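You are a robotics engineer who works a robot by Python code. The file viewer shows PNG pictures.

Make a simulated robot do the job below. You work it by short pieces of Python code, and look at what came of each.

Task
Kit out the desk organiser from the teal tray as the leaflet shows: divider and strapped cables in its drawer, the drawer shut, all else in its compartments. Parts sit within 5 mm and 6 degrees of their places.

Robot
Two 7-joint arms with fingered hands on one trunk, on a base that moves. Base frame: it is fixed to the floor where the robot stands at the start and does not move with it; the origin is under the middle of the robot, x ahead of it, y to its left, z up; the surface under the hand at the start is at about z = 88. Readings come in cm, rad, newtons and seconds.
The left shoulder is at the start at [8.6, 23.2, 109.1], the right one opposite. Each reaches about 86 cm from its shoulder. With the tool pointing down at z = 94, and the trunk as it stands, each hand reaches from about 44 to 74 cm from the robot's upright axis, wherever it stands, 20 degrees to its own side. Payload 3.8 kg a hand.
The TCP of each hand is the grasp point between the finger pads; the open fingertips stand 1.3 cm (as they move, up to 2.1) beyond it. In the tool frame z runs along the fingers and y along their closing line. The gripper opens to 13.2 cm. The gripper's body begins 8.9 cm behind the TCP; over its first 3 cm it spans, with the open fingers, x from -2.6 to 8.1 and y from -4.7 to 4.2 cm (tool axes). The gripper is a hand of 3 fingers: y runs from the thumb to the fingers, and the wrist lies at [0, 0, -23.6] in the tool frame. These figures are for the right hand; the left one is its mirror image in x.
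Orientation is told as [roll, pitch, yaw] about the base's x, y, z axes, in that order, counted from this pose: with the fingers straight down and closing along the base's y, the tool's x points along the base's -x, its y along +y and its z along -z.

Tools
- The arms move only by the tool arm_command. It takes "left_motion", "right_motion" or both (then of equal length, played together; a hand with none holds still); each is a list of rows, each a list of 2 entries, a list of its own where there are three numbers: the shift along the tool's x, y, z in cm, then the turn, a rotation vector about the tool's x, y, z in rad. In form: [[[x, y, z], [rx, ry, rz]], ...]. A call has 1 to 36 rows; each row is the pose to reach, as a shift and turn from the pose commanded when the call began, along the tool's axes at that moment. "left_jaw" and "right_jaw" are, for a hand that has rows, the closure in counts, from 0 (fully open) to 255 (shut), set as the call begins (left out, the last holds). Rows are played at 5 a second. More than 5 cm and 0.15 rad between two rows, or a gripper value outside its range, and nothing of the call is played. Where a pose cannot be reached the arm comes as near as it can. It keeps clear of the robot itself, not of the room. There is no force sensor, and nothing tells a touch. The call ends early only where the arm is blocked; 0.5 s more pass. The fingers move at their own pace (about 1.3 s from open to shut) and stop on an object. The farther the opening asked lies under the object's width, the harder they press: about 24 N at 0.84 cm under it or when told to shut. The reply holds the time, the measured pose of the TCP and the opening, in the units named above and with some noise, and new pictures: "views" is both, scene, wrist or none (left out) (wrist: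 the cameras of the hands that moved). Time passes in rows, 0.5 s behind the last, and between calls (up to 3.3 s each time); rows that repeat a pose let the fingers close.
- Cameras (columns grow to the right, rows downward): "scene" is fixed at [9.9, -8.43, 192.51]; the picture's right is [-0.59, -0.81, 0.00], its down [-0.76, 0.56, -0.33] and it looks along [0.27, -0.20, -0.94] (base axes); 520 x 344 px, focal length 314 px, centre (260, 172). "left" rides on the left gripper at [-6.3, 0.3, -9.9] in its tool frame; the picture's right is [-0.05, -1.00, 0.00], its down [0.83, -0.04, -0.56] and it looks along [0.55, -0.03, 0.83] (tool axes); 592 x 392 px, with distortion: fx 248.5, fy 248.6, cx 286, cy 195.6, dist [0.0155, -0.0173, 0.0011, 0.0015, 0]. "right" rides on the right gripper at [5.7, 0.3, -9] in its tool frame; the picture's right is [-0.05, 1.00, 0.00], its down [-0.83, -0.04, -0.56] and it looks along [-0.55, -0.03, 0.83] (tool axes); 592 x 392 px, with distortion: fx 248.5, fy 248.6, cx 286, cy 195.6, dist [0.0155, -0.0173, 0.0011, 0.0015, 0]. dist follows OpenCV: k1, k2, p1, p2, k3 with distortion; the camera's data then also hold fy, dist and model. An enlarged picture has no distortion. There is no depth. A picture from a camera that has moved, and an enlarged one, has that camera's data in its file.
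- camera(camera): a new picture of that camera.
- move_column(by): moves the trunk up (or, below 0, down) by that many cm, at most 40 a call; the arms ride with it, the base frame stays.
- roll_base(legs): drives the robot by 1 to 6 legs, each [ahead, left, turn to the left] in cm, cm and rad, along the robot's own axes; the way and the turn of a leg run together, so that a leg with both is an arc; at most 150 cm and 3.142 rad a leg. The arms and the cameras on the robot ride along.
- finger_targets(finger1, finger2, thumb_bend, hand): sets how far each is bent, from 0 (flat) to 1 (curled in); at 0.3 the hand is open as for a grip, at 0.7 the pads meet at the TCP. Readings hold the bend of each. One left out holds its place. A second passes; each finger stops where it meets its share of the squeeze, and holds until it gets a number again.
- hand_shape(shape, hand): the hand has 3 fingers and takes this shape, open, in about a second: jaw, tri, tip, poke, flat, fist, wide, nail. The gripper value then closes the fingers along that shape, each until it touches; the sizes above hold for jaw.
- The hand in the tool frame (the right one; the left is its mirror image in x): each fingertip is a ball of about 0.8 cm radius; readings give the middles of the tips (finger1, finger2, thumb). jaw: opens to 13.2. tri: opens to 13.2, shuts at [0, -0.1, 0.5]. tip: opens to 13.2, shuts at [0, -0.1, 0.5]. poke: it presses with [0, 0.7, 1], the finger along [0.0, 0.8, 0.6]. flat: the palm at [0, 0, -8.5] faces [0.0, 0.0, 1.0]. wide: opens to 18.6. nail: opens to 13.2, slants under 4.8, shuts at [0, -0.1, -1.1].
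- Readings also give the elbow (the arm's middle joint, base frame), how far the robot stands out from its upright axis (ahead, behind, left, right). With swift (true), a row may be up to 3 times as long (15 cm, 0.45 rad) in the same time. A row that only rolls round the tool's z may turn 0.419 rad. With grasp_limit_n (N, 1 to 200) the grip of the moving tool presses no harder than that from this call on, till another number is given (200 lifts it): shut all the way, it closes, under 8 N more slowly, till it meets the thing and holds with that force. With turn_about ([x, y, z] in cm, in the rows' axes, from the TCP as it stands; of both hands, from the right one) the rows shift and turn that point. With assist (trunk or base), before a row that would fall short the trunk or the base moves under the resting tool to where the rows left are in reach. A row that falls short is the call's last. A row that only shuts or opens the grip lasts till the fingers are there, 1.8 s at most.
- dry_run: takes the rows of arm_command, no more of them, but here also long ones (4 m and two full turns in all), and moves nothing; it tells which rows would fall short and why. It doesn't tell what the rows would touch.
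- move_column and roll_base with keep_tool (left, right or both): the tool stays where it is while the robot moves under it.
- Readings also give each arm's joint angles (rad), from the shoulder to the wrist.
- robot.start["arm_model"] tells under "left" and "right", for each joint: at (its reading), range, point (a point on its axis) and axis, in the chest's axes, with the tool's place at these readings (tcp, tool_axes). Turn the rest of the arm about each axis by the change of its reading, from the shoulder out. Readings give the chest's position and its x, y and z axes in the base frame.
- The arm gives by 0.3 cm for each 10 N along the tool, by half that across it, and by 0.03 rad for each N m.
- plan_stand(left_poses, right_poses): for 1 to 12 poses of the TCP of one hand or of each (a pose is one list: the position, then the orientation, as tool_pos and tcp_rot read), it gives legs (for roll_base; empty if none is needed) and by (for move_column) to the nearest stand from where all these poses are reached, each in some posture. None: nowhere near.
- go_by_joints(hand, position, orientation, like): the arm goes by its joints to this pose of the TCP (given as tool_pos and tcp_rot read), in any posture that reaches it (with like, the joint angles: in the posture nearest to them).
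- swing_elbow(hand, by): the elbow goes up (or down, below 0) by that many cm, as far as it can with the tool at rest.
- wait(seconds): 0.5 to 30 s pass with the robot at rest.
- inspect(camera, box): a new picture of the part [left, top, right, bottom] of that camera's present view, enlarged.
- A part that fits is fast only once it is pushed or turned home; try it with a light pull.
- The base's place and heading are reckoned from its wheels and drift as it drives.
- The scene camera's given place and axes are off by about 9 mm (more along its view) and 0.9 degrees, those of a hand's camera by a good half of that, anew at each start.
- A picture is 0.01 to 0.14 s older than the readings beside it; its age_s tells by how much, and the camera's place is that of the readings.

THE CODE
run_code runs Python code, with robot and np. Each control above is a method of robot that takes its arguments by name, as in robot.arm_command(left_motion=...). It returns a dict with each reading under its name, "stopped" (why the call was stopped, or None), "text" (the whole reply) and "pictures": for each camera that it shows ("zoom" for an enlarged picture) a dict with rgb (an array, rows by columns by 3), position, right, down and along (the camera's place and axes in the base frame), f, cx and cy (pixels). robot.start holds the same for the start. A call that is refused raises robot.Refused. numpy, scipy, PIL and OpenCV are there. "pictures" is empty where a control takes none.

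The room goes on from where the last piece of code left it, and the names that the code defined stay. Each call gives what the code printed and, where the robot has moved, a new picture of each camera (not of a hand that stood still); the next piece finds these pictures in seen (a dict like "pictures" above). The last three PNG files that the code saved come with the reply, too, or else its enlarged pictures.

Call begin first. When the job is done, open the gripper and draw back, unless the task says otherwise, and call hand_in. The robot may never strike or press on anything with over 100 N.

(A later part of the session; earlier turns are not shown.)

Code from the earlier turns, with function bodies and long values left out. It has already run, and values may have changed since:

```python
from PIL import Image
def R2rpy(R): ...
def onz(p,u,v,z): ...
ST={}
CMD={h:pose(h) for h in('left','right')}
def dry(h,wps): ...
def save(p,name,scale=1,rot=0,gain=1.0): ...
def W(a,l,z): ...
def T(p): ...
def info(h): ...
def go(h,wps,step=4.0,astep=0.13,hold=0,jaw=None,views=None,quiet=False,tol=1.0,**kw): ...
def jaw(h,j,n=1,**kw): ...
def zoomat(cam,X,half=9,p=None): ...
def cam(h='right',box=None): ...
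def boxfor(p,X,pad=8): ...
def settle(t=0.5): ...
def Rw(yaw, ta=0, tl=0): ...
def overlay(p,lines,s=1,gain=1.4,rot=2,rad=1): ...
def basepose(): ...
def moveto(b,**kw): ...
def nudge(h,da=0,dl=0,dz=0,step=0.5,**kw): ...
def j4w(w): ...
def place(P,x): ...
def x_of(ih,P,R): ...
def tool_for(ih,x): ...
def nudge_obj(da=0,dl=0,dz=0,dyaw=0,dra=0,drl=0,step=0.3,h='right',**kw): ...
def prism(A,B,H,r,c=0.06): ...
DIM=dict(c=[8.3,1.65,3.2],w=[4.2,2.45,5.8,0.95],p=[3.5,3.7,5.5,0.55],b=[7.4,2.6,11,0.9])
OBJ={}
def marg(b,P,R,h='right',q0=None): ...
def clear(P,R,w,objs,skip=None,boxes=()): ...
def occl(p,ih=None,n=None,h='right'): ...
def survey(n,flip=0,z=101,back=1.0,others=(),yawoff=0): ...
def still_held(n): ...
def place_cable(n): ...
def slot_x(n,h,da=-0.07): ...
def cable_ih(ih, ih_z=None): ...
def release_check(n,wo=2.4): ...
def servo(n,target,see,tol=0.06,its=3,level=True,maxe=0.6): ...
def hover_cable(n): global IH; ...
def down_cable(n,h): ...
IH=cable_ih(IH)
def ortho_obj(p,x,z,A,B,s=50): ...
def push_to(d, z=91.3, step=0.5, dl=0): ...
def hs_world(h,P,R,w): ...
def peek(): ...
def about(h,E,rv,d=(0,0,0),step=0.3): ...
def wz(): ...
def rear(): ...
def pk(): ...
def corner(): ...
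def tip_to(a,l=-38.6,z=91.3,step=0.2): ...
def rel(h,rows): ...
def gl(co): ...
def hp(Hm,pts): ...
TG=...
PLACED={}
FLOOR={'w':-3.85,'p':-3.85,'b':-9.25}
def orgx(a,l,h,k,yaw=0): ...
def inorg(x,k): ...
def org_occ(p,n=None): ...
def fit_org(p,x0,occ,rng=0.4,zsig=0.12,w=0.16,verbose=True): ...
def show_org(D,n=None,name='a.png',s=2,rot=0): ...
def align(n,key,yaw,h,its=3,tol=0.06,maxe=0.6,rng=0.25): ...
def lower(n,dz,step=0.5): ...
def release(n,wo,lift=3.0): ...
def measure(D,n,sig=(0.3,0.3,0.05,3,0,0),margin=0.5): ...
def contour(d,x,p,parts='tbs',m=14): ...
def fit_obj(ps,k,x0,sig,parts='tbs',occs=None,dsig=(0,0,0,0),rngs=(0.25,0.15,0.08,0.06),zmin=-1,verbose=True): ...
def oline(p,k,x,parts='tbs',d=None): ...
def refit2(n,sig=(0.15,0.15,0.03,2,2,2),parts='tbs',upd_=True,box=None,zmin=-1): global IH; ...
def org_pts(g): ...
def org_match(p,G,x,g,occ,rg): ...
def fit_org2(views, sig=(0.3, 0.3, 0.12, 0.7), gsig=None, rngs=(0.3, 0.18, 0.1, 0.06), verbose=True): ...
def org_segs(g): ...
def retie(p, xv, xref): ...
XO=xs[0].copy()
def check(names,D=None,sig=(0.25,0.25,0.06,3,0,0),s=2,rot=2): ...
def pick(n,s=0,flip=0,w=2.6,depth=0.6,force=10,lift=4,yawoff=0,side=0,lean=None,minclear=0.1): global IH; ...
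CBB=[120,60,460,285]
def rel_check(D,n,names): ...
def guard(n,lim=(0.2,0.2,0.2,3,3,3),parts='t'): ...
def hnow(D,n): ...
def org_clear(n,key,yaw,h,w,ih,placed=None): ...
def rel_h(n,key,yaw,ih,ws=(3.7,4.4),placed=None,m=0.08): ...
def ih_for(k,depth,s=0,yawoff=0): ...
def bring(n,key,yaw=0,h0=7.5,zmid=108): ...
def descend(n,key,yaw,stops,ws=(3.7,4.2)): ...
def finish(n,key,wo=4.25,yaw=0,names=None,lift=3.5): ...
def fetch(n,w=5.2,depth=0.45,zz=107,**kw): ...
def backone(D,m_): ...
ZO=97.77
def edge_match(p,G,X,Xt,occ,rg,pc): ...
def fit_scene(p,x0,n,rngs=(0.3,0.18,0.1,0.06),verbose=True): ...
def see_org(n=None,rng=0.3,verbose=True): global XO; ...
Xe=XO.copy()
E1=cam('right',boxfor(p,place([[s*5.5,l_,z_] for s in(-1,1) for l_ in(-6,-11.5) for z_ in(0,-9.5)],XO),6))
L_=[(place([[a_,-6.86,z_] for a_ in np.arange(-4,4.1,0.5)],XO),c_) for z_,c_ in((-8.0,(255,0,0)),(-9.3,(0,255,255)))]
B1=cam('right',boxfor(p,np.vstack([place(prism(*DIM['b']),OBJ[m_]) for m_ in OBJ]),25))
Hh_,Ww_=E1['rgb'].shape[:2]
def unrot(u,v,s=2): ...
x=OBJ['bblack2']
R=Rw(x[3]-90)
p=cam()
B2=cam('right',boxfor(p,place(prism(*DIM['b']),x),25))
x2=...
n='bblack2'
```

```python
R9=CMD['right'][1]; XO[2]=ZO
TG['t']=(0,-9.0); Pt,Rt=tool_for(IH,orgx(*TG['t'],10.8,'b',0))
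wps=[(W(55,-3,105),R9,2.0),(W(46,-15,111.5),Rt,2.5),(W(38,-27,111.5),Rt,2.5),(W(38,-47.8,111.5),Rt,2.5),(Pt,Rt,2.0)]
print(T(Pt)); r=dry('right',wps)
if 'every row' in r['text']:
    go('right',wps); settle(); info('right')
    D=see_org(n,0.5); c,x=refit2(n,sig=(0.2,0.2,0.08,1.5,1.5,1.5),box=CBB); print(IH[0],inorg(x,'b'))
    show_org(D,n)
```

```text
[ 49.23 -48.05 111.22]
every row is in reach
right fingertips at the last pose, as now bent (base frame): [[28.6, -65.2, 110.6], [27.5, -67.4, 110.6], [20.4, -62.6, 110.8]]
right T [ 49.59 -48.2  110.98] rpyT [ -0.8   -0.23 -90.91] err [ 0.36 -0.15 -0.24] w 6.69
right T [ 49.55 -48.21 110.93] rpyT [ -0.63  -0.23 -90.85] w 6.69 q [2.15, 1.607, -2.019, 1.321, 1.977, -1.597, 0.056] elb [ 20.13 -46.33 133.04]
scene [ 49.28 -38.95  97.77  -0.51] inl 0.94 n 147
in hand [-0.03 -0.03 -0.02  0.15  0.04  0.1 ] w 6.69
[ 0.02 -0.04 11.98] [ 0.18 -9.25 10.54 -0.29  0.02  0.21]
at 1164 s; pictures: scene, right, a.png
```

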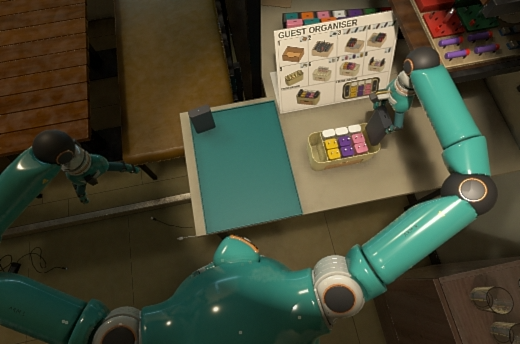

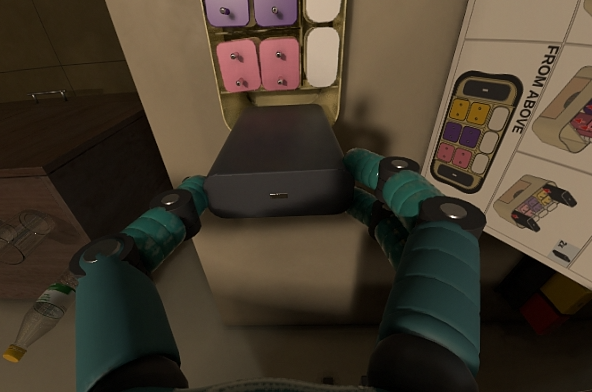

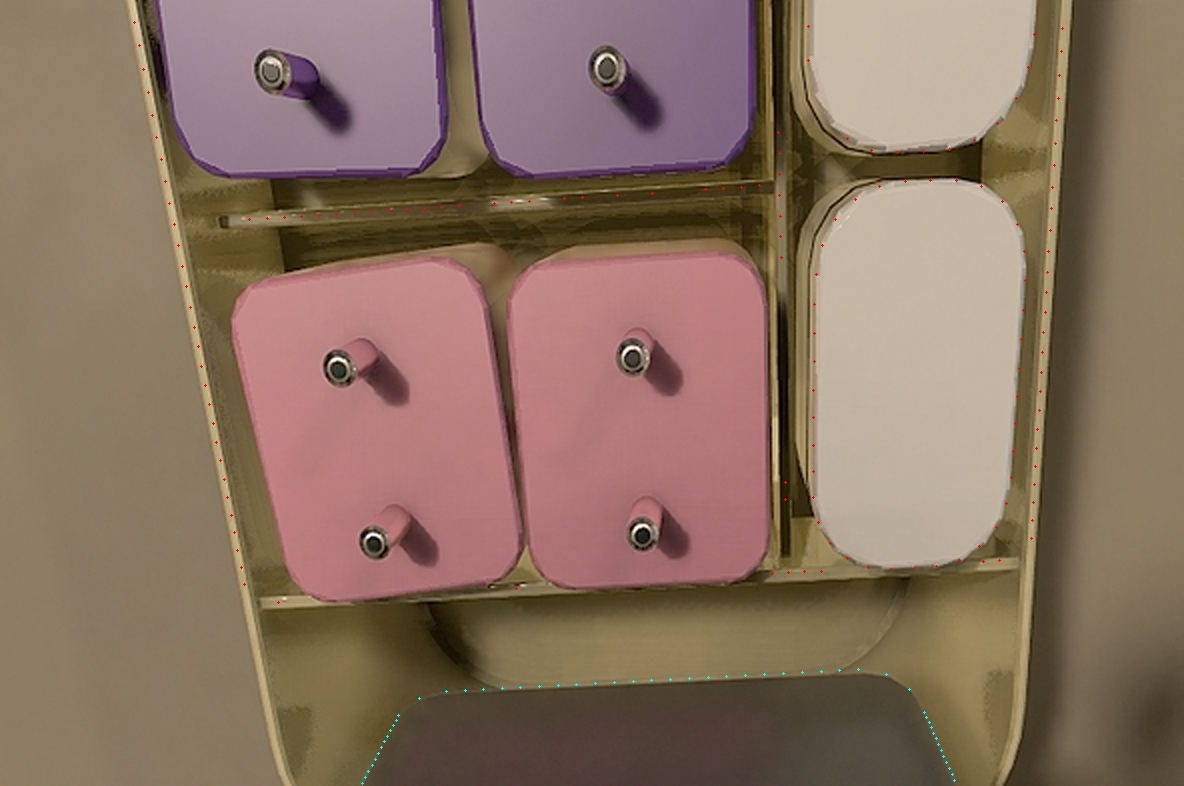

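```python
def pinks(D):
    L_=[]
    for m_ in ('ppink1','ppink2'):
        v=PLACED[m_]; x=fit_obj(D,'p',orgx(v[0],v[1],0,'p',v[2]),(0.2,0.2,0.02,3,0,0),parts='t',occs=[occl(D,IH,n)],verbose=False); r_=inorg(x,'p'); print('  ',m_,r_[:4]); PLACED[m_]=tuple(r_[[0,1,3]]); L_.append((oline(D,'p',x,'t'),(0,255,255)))
    return overlay(D,L_,1,1.4,0)
t=[pinks(D)]
TG['t']=(-1.4,-8.5)
xo=inorg(x_of(IH,D['tp'],D['tR']),'b'); nudge_obj(-1.4-xo[0],-8.6-xo[1],10.3-xo[2],step=0.4)
D=align(n,'t',0,10.2); D=align(n,'t',0,9.7,its=2)
for lt in (-8.05,-7.88):
    xo=inorg(x_of(IH,D['tp'],D['tR']),'b'); nudge_obj(0,lt-xo[1],0,step=0.07); settle(); D=see_org(n,0.25,False); print(inorg(x_of(IH,D['tp'],D['tR']),'b')); t.append(pinks(D))
nudge_obj(0,-0.75,0,step=0.15); settle(); D=see_org(n,0.25,False); t.append(pinks(D)); refit2(n,sig=(0.2,0.2,0.08,1.5,1.5,1.5),box=CBB)
save(np.vstack([np.hstack([q[:392] for q in t[:2]]),np.hstack([q[:392] for q in t[2:]])]),'a.png',1.1)
```

```text
ppink1 [-3.13 -4.69 -0.    3.55]
   ppink2 [ 0.29 -4.78  0.    0.17]
h 10.2 it 2 at [-1.39 -8.45 10.2   0.24 -0.07 -0.18] XO [ 49.28 -38.99  97.81  -0.63]
h 9.7 it 1 at [-1.37 -8.5   9.74  0.13 -0.13 -0.17] XO [ 49.19 -38.93  97.8   -0.46]
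[-1.32 -8.08  9.67  0.25 -0.17 -0.11]
   ppink1 [-3.14 -4.71 -0.01  3.97]
   ppink2 [ 0.29 -4.78 -0.    0.09]
[-1.37 -7.9   9.73  0.17 -0.12 -0.13]
   ppink1 [-3.15 -4.67 -0.01  3.6 ]
   ppink2 [ 0.28 -4.71 -0.    0.49]
   ppink1 [-3.16 -4.64 -0.02  3.17]
   ppink2 [ 0.28 -4.66 -0.01  0.58]
in hand [0.   0.02 0.01 0.02 0.05 0.01] w 6.69
at 1175 s; pictures: scene, right, a.png
```

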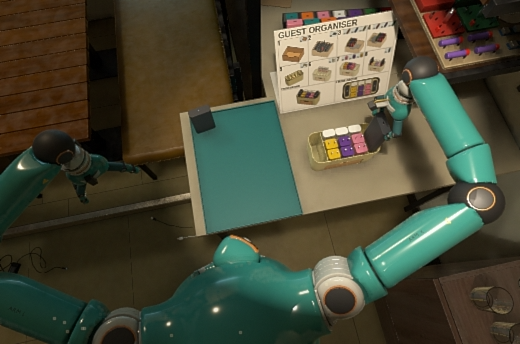

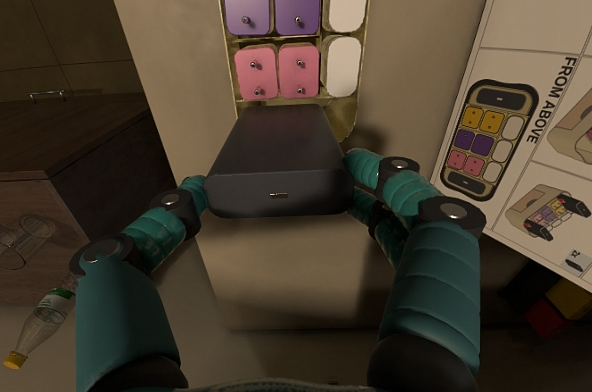

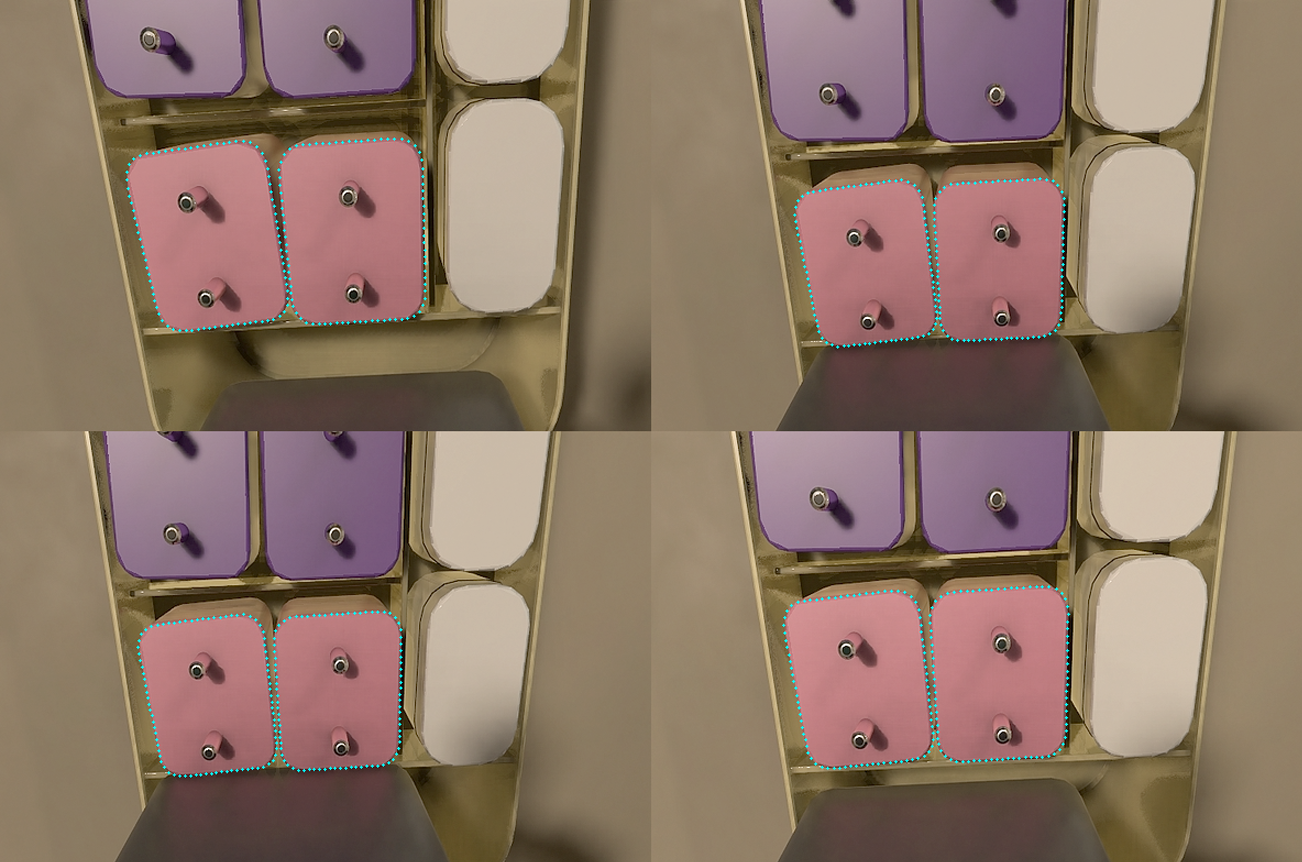

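```python
TG['t']=(-1.65,-8.4); D=align(n,'t',0,9.72,its=2); t=[]
for lt in (-7.9,-7.7):
    xo=inorg(x_of(IH,D['tp'],D['tR']),'b'); nudge_obj(0,lt-xo[1],0,step=0.07); settle(); D=see_org(n,0.25,False); print(inorg(x_of(IH,D['tp'],D['tR']),'b')); t.append(pinks(D))
nudge_obj(0,-0.95,0,step=0.15); settle(); D=see_org(n,0.25,False); t.append(pinks(D)); refit2(n,sig=(0.2,0.2,0.08,1.5,1.5,1.5),box=CBB)
save(np.hstack([q[:392] for q in t[1:]]),'a.png',1.2)
```

```text
h 9.7 it 1 at [-1.69 -8.43  9.79 -0.15  0.04  0.36] XO [ 49.27 -38.98  97.79  -0.62]
[-1.77 -7.89  9.78 -0.2   0.09  0.36]
   ppink1 [-3.16 -4.62 -0.    2.85]
   ppink2 [ 0.28 -4.68 -0.   -0.  ]
[-1.7  -7.75  9.69 -0.26  0.05  0.33]
   ppink1 [-3.18 -4.52 -0.    1.42]
   ppink2 [ 0.25 -4.55 -0.    0.03]
   ppink1 [-3.2  -4.48 -0.01  1.51]
   ppink2 [ 0.25 -4.51 -0.01  0.1 ]
in hand [ 0.   -0.02  0.   -0.02 -0.1  -0.01] w 6.69
at 1183 s; pictures: scene, right, a.png
```

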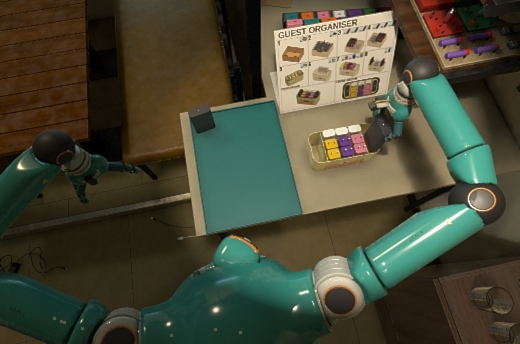

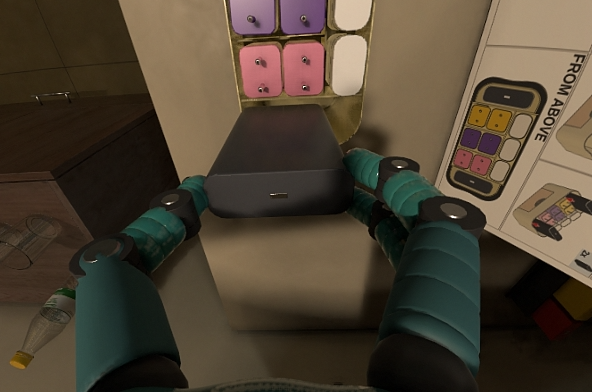

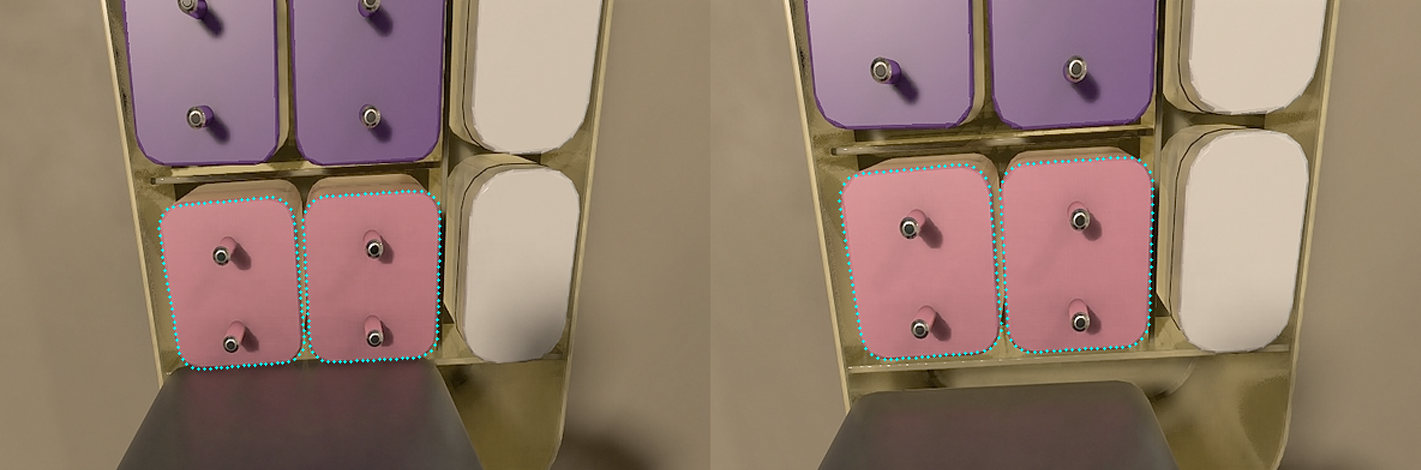

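```python
REFS=['pyellow1','pyellow2','wwhite1','wwhite2','wwhite3','ppink1','ppink2']
TG['bR']=(0,-8.56)
xo=inorg(x_of(IH,D['tp'],D['tR']),'b'); nudge_obj(-xo[0],-8.6-xo[1],0,step=0.3)
D=align(n,'bR',0,9.75)
for h in (7.5,4.5,2.0,0.7):
    D=lower(n,hnow(D,n)-h,0.5); guard(n); D=align(n,'bR',0,h,its=2,tol=0.08,maxe=0.4)
show_org(D,n); save(zoomat('scene',W(49,-46,99),8),'b.png',2,gain=1.3)
```

```text
h 9.8 it 2 at [-0.02 -8.46  9.66  0.15  0.18  0.12] XO [ 49.16 -39.02  97.81  -0.59]
lowered to [-0.   -8.45  7.45  0.15  0.2   0.16] org moved [-0.01 -0.07  0.01 -0.03]
  in hand [ 0.03  0.08 -0.02  0.37  0.46 -0.11] w 6.69
h 7.5 it 1 at [ 0.01 -8.51  7.57  0.08  0.18  0.08] XO [ 49.24 -39.09  97.81  -0.56]
lowered to [ 0.01 -8.58  4.52  0.13  0.18  0.09] org moved [-0.06  0.08  0.01 -0.04]
  in hand [ 0.02  0.06 -0.04  0.29  0.42 -0.04] w 6.69
h 4.5 it 0 at [ 0.   -8.58  4.52  0.15  0.18  0.09] XO [ 49.18 -39.01  97.82  -0.62]
lowered to [ 0.06 -8.54  1.98 -0.02  0.15  0.16] org moved [-0.06 -0.03  0.01  0.12]
  in hand [ 0.04  0.05 -0.04  0.36  0.38 -0.12] w 6.69
h 2.0 it 0 at [ 0.08 -8.54  2.    0.02  0.15  0.15] XO [ 49.11 -39.04  97.81  -0.54]
lowered to [ 0.05 -8.62  0.63  0.    0.18  0.11] org moved [ 0.06 -0.01  0.01  0.06]
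  in hand [ 0.04  0.04 -0.04  0.45  0.33 -0.13] w 6.69
h 0.7 it 0 at [ 0.06 -8.62  0.65  0.01  0.18  0.1 ] XO [ 49.18 -39.05  97.81  -0.48]
at 1198 s; pictures: scene, right, a.png, b.png
```

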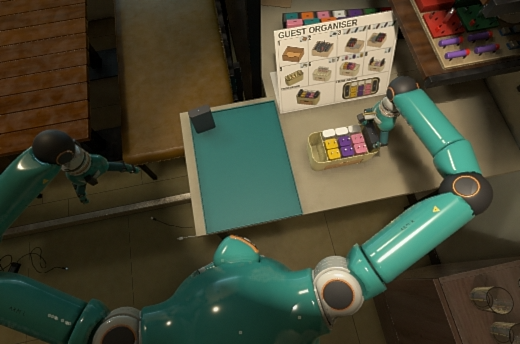

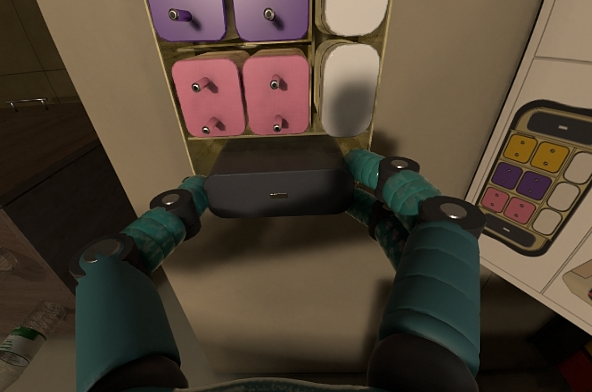

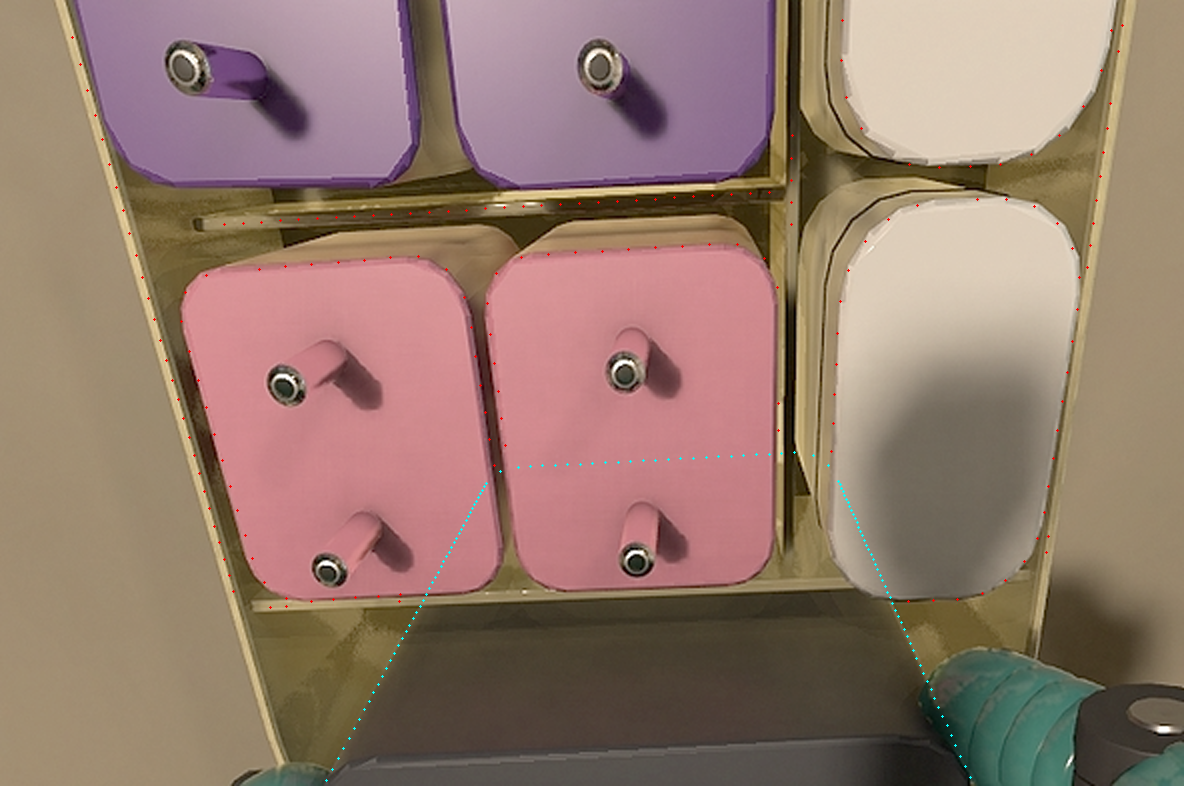

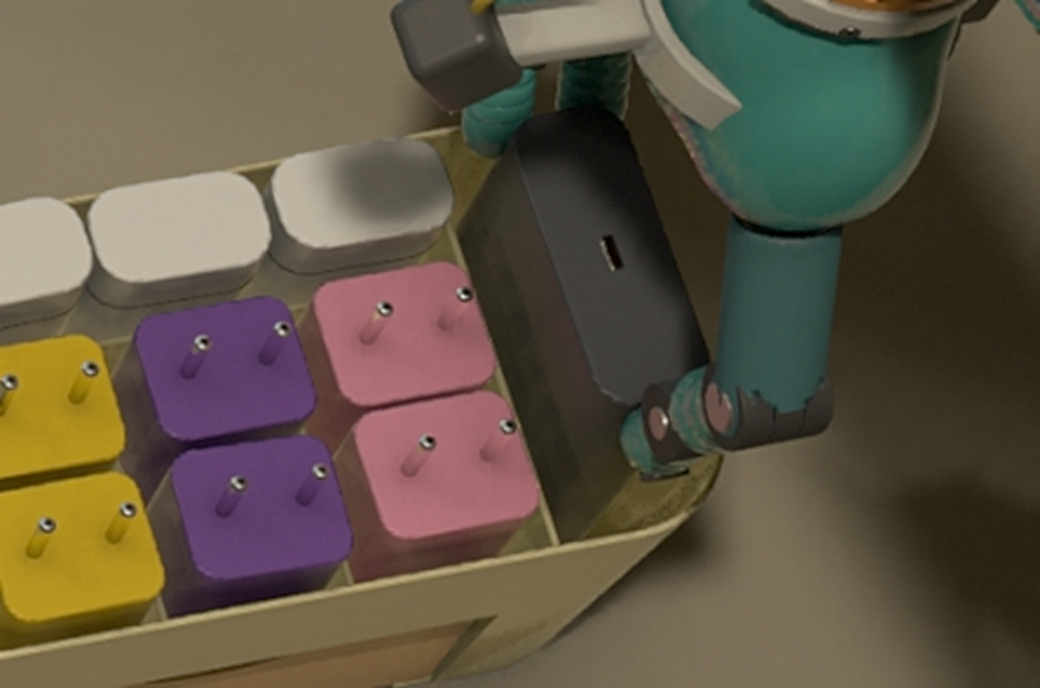

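```python
nudge_obj(-0.03,0.04,0); D=lower(n,0.45,0.15); D=lower(n,max(0.05,hnow(D,n)+0.02),0.1); guard(n)
jaw('right',255,4,grasp_limit_n=5,quiet=True)
release(n,8.6,3.5); PLACED[n]=(0,-8.6,0)
nudge('right',0,-1,2.5,step=1.5,jaw=j4w(12),quiet=True); settle()
def bank_view(m_):
    D=see_org(None,0.3,False); X=XO.copy(); p=cam(); v=PLACED[m_]; Z=cam('right',boxfor(p,place(prism(*DIM['b'])[40:],orgx(v[0],v[1],0,'b',v[2])),45))
    # tie the close view to the same reading as the organiser's view
    Z2=dict(Z); dR=D['tR']@Z['tR'].T; Z2['position']=D['tp']+dR@(Z['position']-Z['tp'])
    for k in('right','down','along'): Z2[k]=dR@np.array(Z[k])
    Z2['tp'],Z2['tR']=D['tp'],D['tR']; return Z2,X
Za_,Xa=bank_view(n)
go('right',[(place([[2,-8,10]],XO)[0],Rw(-45),2.0),(place([[1.5,-7,9.5]],XO)[0],Rw(0),2.0)],quiet=True); settle()
Zb_,Xb=bank_view(n)
vs=[retie(Za_,Xa,XO),Zb_]
x=fit_obj(vs,'b',orgx(0,-8.6,0,'b',0),(0.3,0.3,0.3,2,0,0),parts='t',occs=[occl(Za_),occl(Zb_)]); print(inorg(x,'b')); PLACED[n]=tuple(inorg(x,'b')[[0,1,3]])
save(np.hstack([overlay(q,[(oline(q,'b',x,'t'),(0,255,255))],1,1.6,2)[:392] for q in vs]),'a.png',1.3)
for bb in ((5.5,20,0),(5.5,16,0),(5.5,8,15),(5.5,12,12),(4,6,25)):
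    print(bb,[[round(float(marg(bb,W(a_,l_,z_),Rw(y))[0]),2) for z_ in zs] for a_,l_,y,zs in ((69.9,6,10,(100,104,107)),(49,-30.4,-90,(100,106,112)))])
```

```text
lowered to [ 0.04 -8.48  0.19 -0.05  0.15  0.11] org moved [-0.    0.06 -0.1   0.07]
lowered to [ 0.03 -8.52  0.01  0.04  0.17  0.02] org moved [ 0.   -0.07  0.11 -0.1 ]
  in hand [ 0.04  0.08 -0.02  0.4   0.43 -0.17] w 6.69
obj [ 49.03 -47.53  88.45  -0.81   0.     0.  ] inl 0.90 n 254
[-0.04 -8.53 -0.07 -0.04  0.    0.  ]
(5.5, 20, 0) [[-1.0, -1.0, -1.0], [0.5, 0.36, 0.21]]
(5.5, 16, 0) [[-1.0, -1.0, -1.0], [0.5, 0.37, 0.23]]
(5.5, 8, 15) [[0.36, 0.3, 0.25], [0.53, 0.5, 0.3]]
(5.5, 12, 12) [[0.36, 0.3, 0.25], [0.64, 0.47, 0.28]]
(4, 6, 25) [[0.38, 0.32, 0.27], [0.36, 0.33, 0.33]]
at 1210 s; pictures: scene, right, a.png
```

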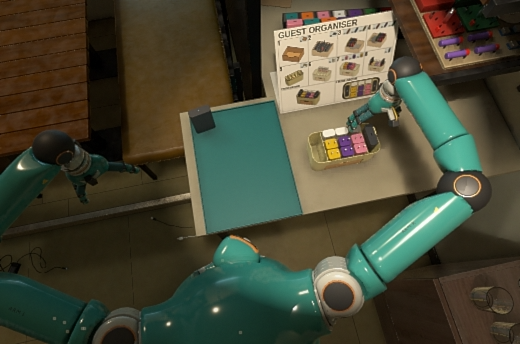

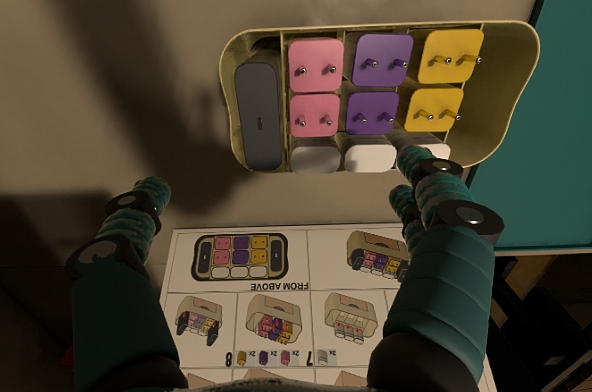

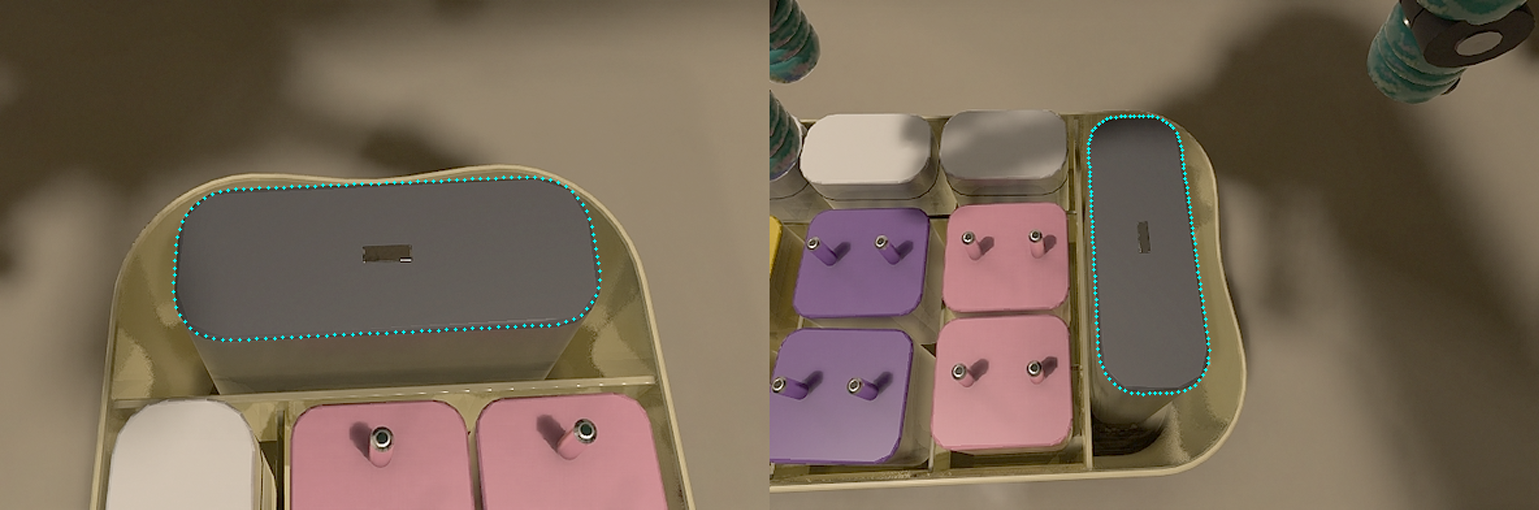

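```python
go('right',[(W(48,-35,110),Rw(0),3.0),(W(46,-18,110),Rw(0),4.0)],quiet=True); settle()
pl_=cam('left'); save(pl_,'a.png',2,gain=1.8,rot=2); save(cam('right'),'b.png',2,gain=1.8,rot=2)
print(ST['stands out'], {k:v for k,v in ST.items() if 'chest' in k})
print(robot.plan_stand(right_poses=[list(W(69.9,6,z_))+list(R2rpy(Rw(10))) for z_ in (100,106)]+[list(W(49,-30.4,z_))+list(R2rpy(Rw(-90))) for z_ in (100,112)])['text'])
```

```text
[48.6, 28.0, 55.5, 52.3] {'chest position': [5.13, 2.17, 118.5], 'chest axes': [[0.9036, -0.4135, -0.1118], [0.4162, 0.9093, 0.0], [0.1017, -0.0465, 0.9937]]}
legs: [[0.0, 15.0, 0.0], [0.0, 0.0, 0.524]]
by: -10.0
at 1213 s; pictures: scene, right, a.png, b.png
```

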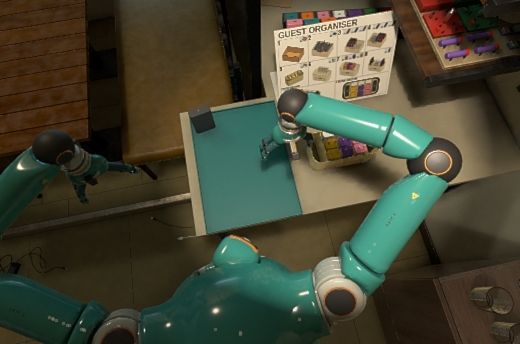

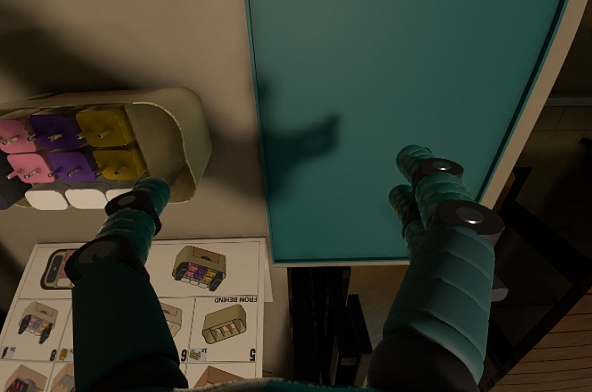

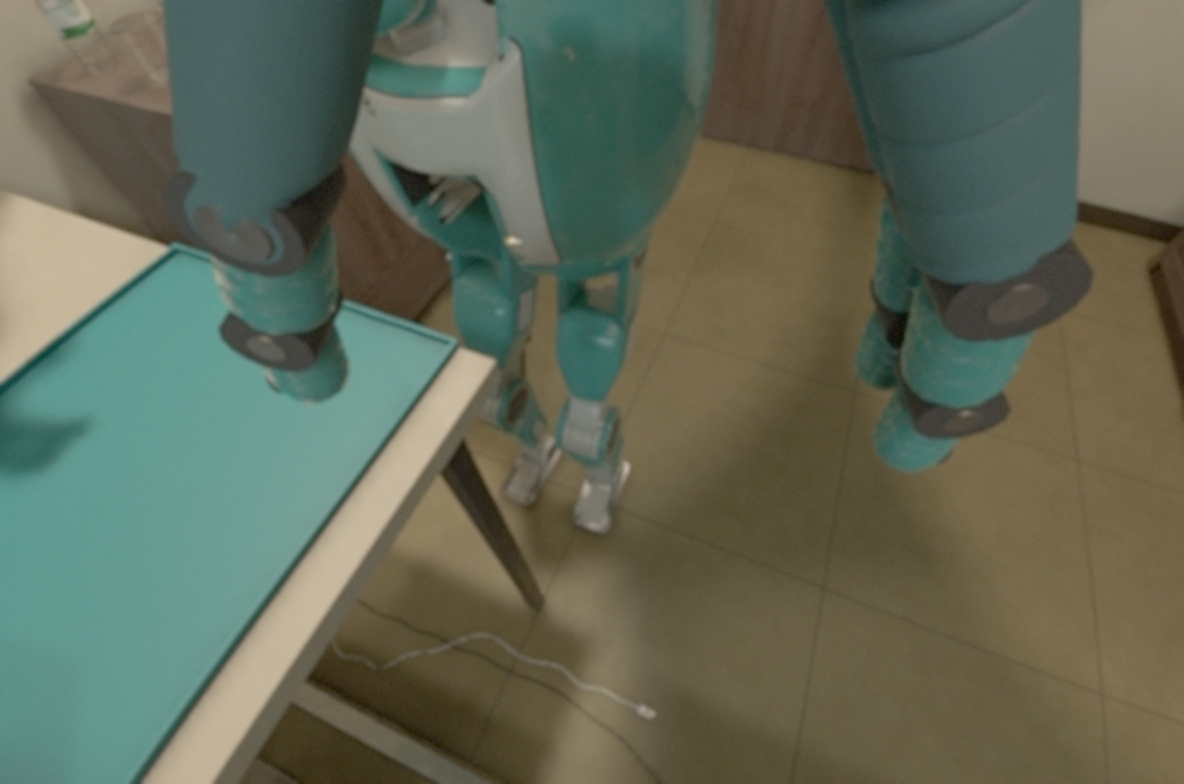

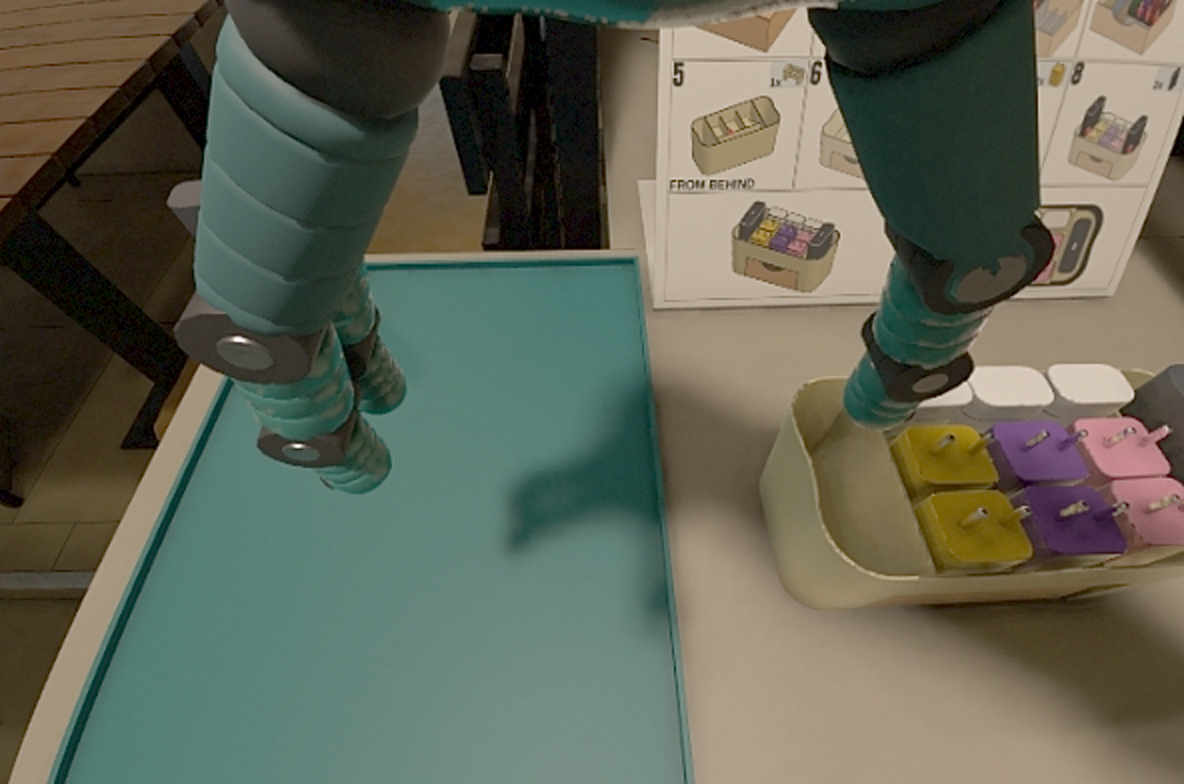

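```python
moveto((5.3,10,14))
n='bblack1'; x=OBJ[n]; R=Rw(x[3]+90)
wps=[(W(62,4,108),R,3.0),(W(x[0],x[1],106)+R[:,0]*1.0,R,3.0)]
r=dry('right',wps+[(W(x[0],x[1],100.3),R)])
if 'every row' in r['text']:
    go('right',wps,jaw=j4w(11),quiet=True); settle()
    p=cam(); B2=cam('right',boxfor(p,place(prism(*DIM['b']),x),35))
    x2=fit_obj(B2,'b',x,(0.6,0.6,0.03,3,0,0),occs=[occl(B2)],rngs=(0.8,0.5,0.25,0.15,0.08))
    save(overlay(B2,[(oline(B2,'b',x2),(0,255,255))],2,1.8,2),'a.png')
```

```text
base [ 5.05 10.75 14.34] None
every row is in reach
right fingertips at the last pose, as now bent (base frame): [[66.5, -17.2, 99.6], [68.8, -17.8, 99.7], [64.2, -30.8, 99.8]]
obj [ 69.77   6.15  88.5  -80.04   0.     0.  ] inl 0.81 n 262
at 1219 s; pictures: scene, right, left, a.png
```

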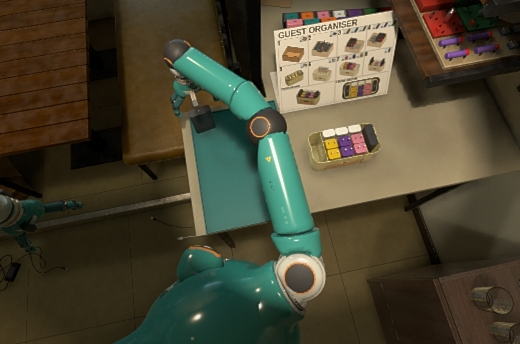

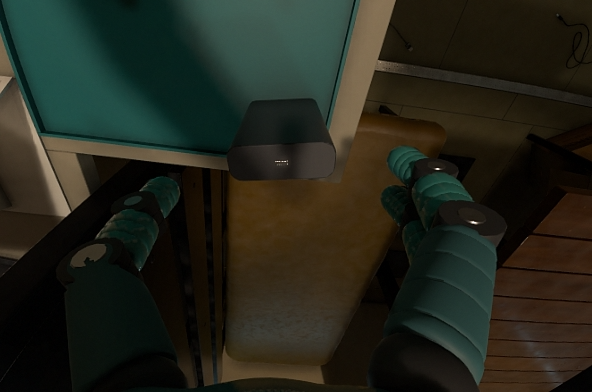

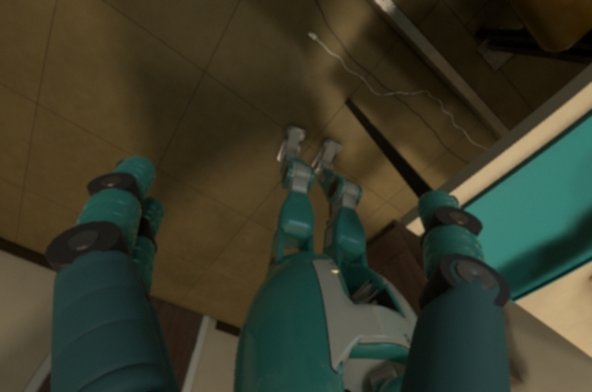

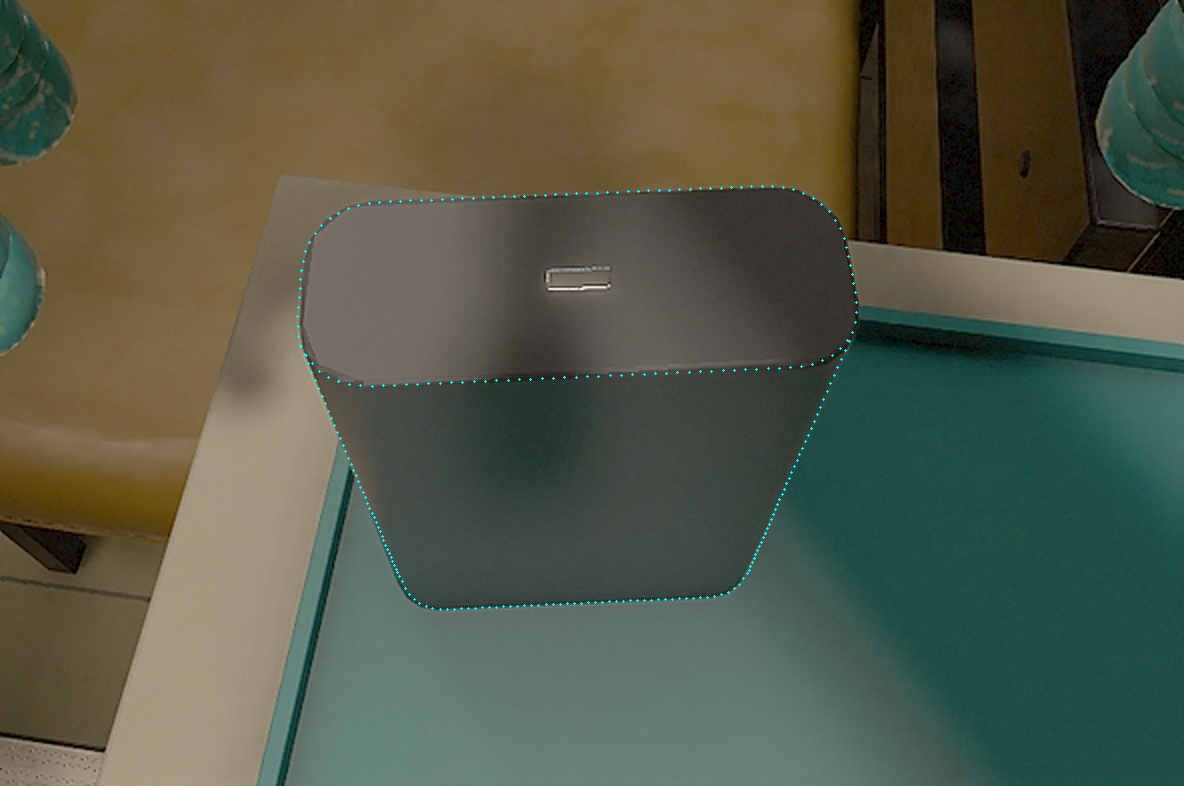

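```python
OBJ[n]=x2[:4].copy()
_clear=clear
def clear(P,R,w,objs,skip=None,boxes=()):
    if not [k for k in objs if k!=skip] and not boxes: return 99.0,None
    return _clear(P,R,w,objs,skip,boxes)
x3=pick(n,w=9.3,depth=0.8,force=20,lift=2.5,yawoff=90); im0=np.array(Image.open('a.png'))
R9=CMD['right'][1]; XO[2]=ZO
Pt,Rt=tool_for(IH,orgx(0,9.2,10.8,'b',0))
wps=[(W(62,-1,105),R9,2.0),(W(51,-16,111.5),Rt,2.5),(Pt,Rt,2.0)]
print(T(Pt),[round(float(marg(basepose(),W(49,-30.4,z_),Rt)[0]),2) for z_ in (100,106,112)]); r=dry('right',wps+[(Pt-[0,0,11],Rt)])
if 'every row' in r['text']:
    go('right',wps); settle(); info('right')
    D=see_org(n,0.8); c,x=refit2(n,sig=(0.2,0.2,0.08,1.5,1.5,1.5),box=CBB); print(IH[0],inorg(x,'b'))
    save(im0,'b.png'); show_org(D,n,name='c.png')
```

```text
clear (99.0, None) obj [ 69.84   6.13  88.54 -80.11   0.     0.  ] inl 0.83 n 261
before grip [-0.01 -0.07 11.94] depth 0.86
w 6.72 [[1.16, 4.13, 0.47], [-1.17, 4.03, 0.54], [0.03, -4.35, 0.44]]
obj [ 69.74   5.92  91.16 -80.05   0.38   0.15] inl 0.89 n 261
moved in hand [-0.02  0.   -0.   -0.1   0.37  0.1 ] IH [ 0.   -0.07 11.95] depth 0.85
[ 49.17 -29.77 111.22] [0.37, 0.36, 0.3]
every row is in reach
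right fingertips at the last pose, as now bent (base frame): [[27.8, -47.0, 99.6], [28.9, -44.9, 99.5], [36.0, -49.6, 99.7]]
right T [ 49.08 -29.87 110.94] rpyT [-0.86  0.   88.94] err [-0.09 -0.1  -0.28] w 6.72
right T [ 49.09 -29.91 110.92] rpyT [-0.86  0.   88.94] w 6.72 q [1.984, 1.979, -1.662, 1.852, 1.881, -1.689, -2.608] elb [ 22.   -41.84 129.24]
scene [ 49.46 -38.94  97.82  -0.63] inl 0.96 n 251
in hand [ 0.01  0.02  0.02 -0.    0.19 -0.06] w 6.72
[-0.02 -0.07 11.93] [-0.18  9.13 10.45 -0.37  0.27 -0.56]
at 1236 s; pictures: scene, right, a.png, b.png, c.png
```

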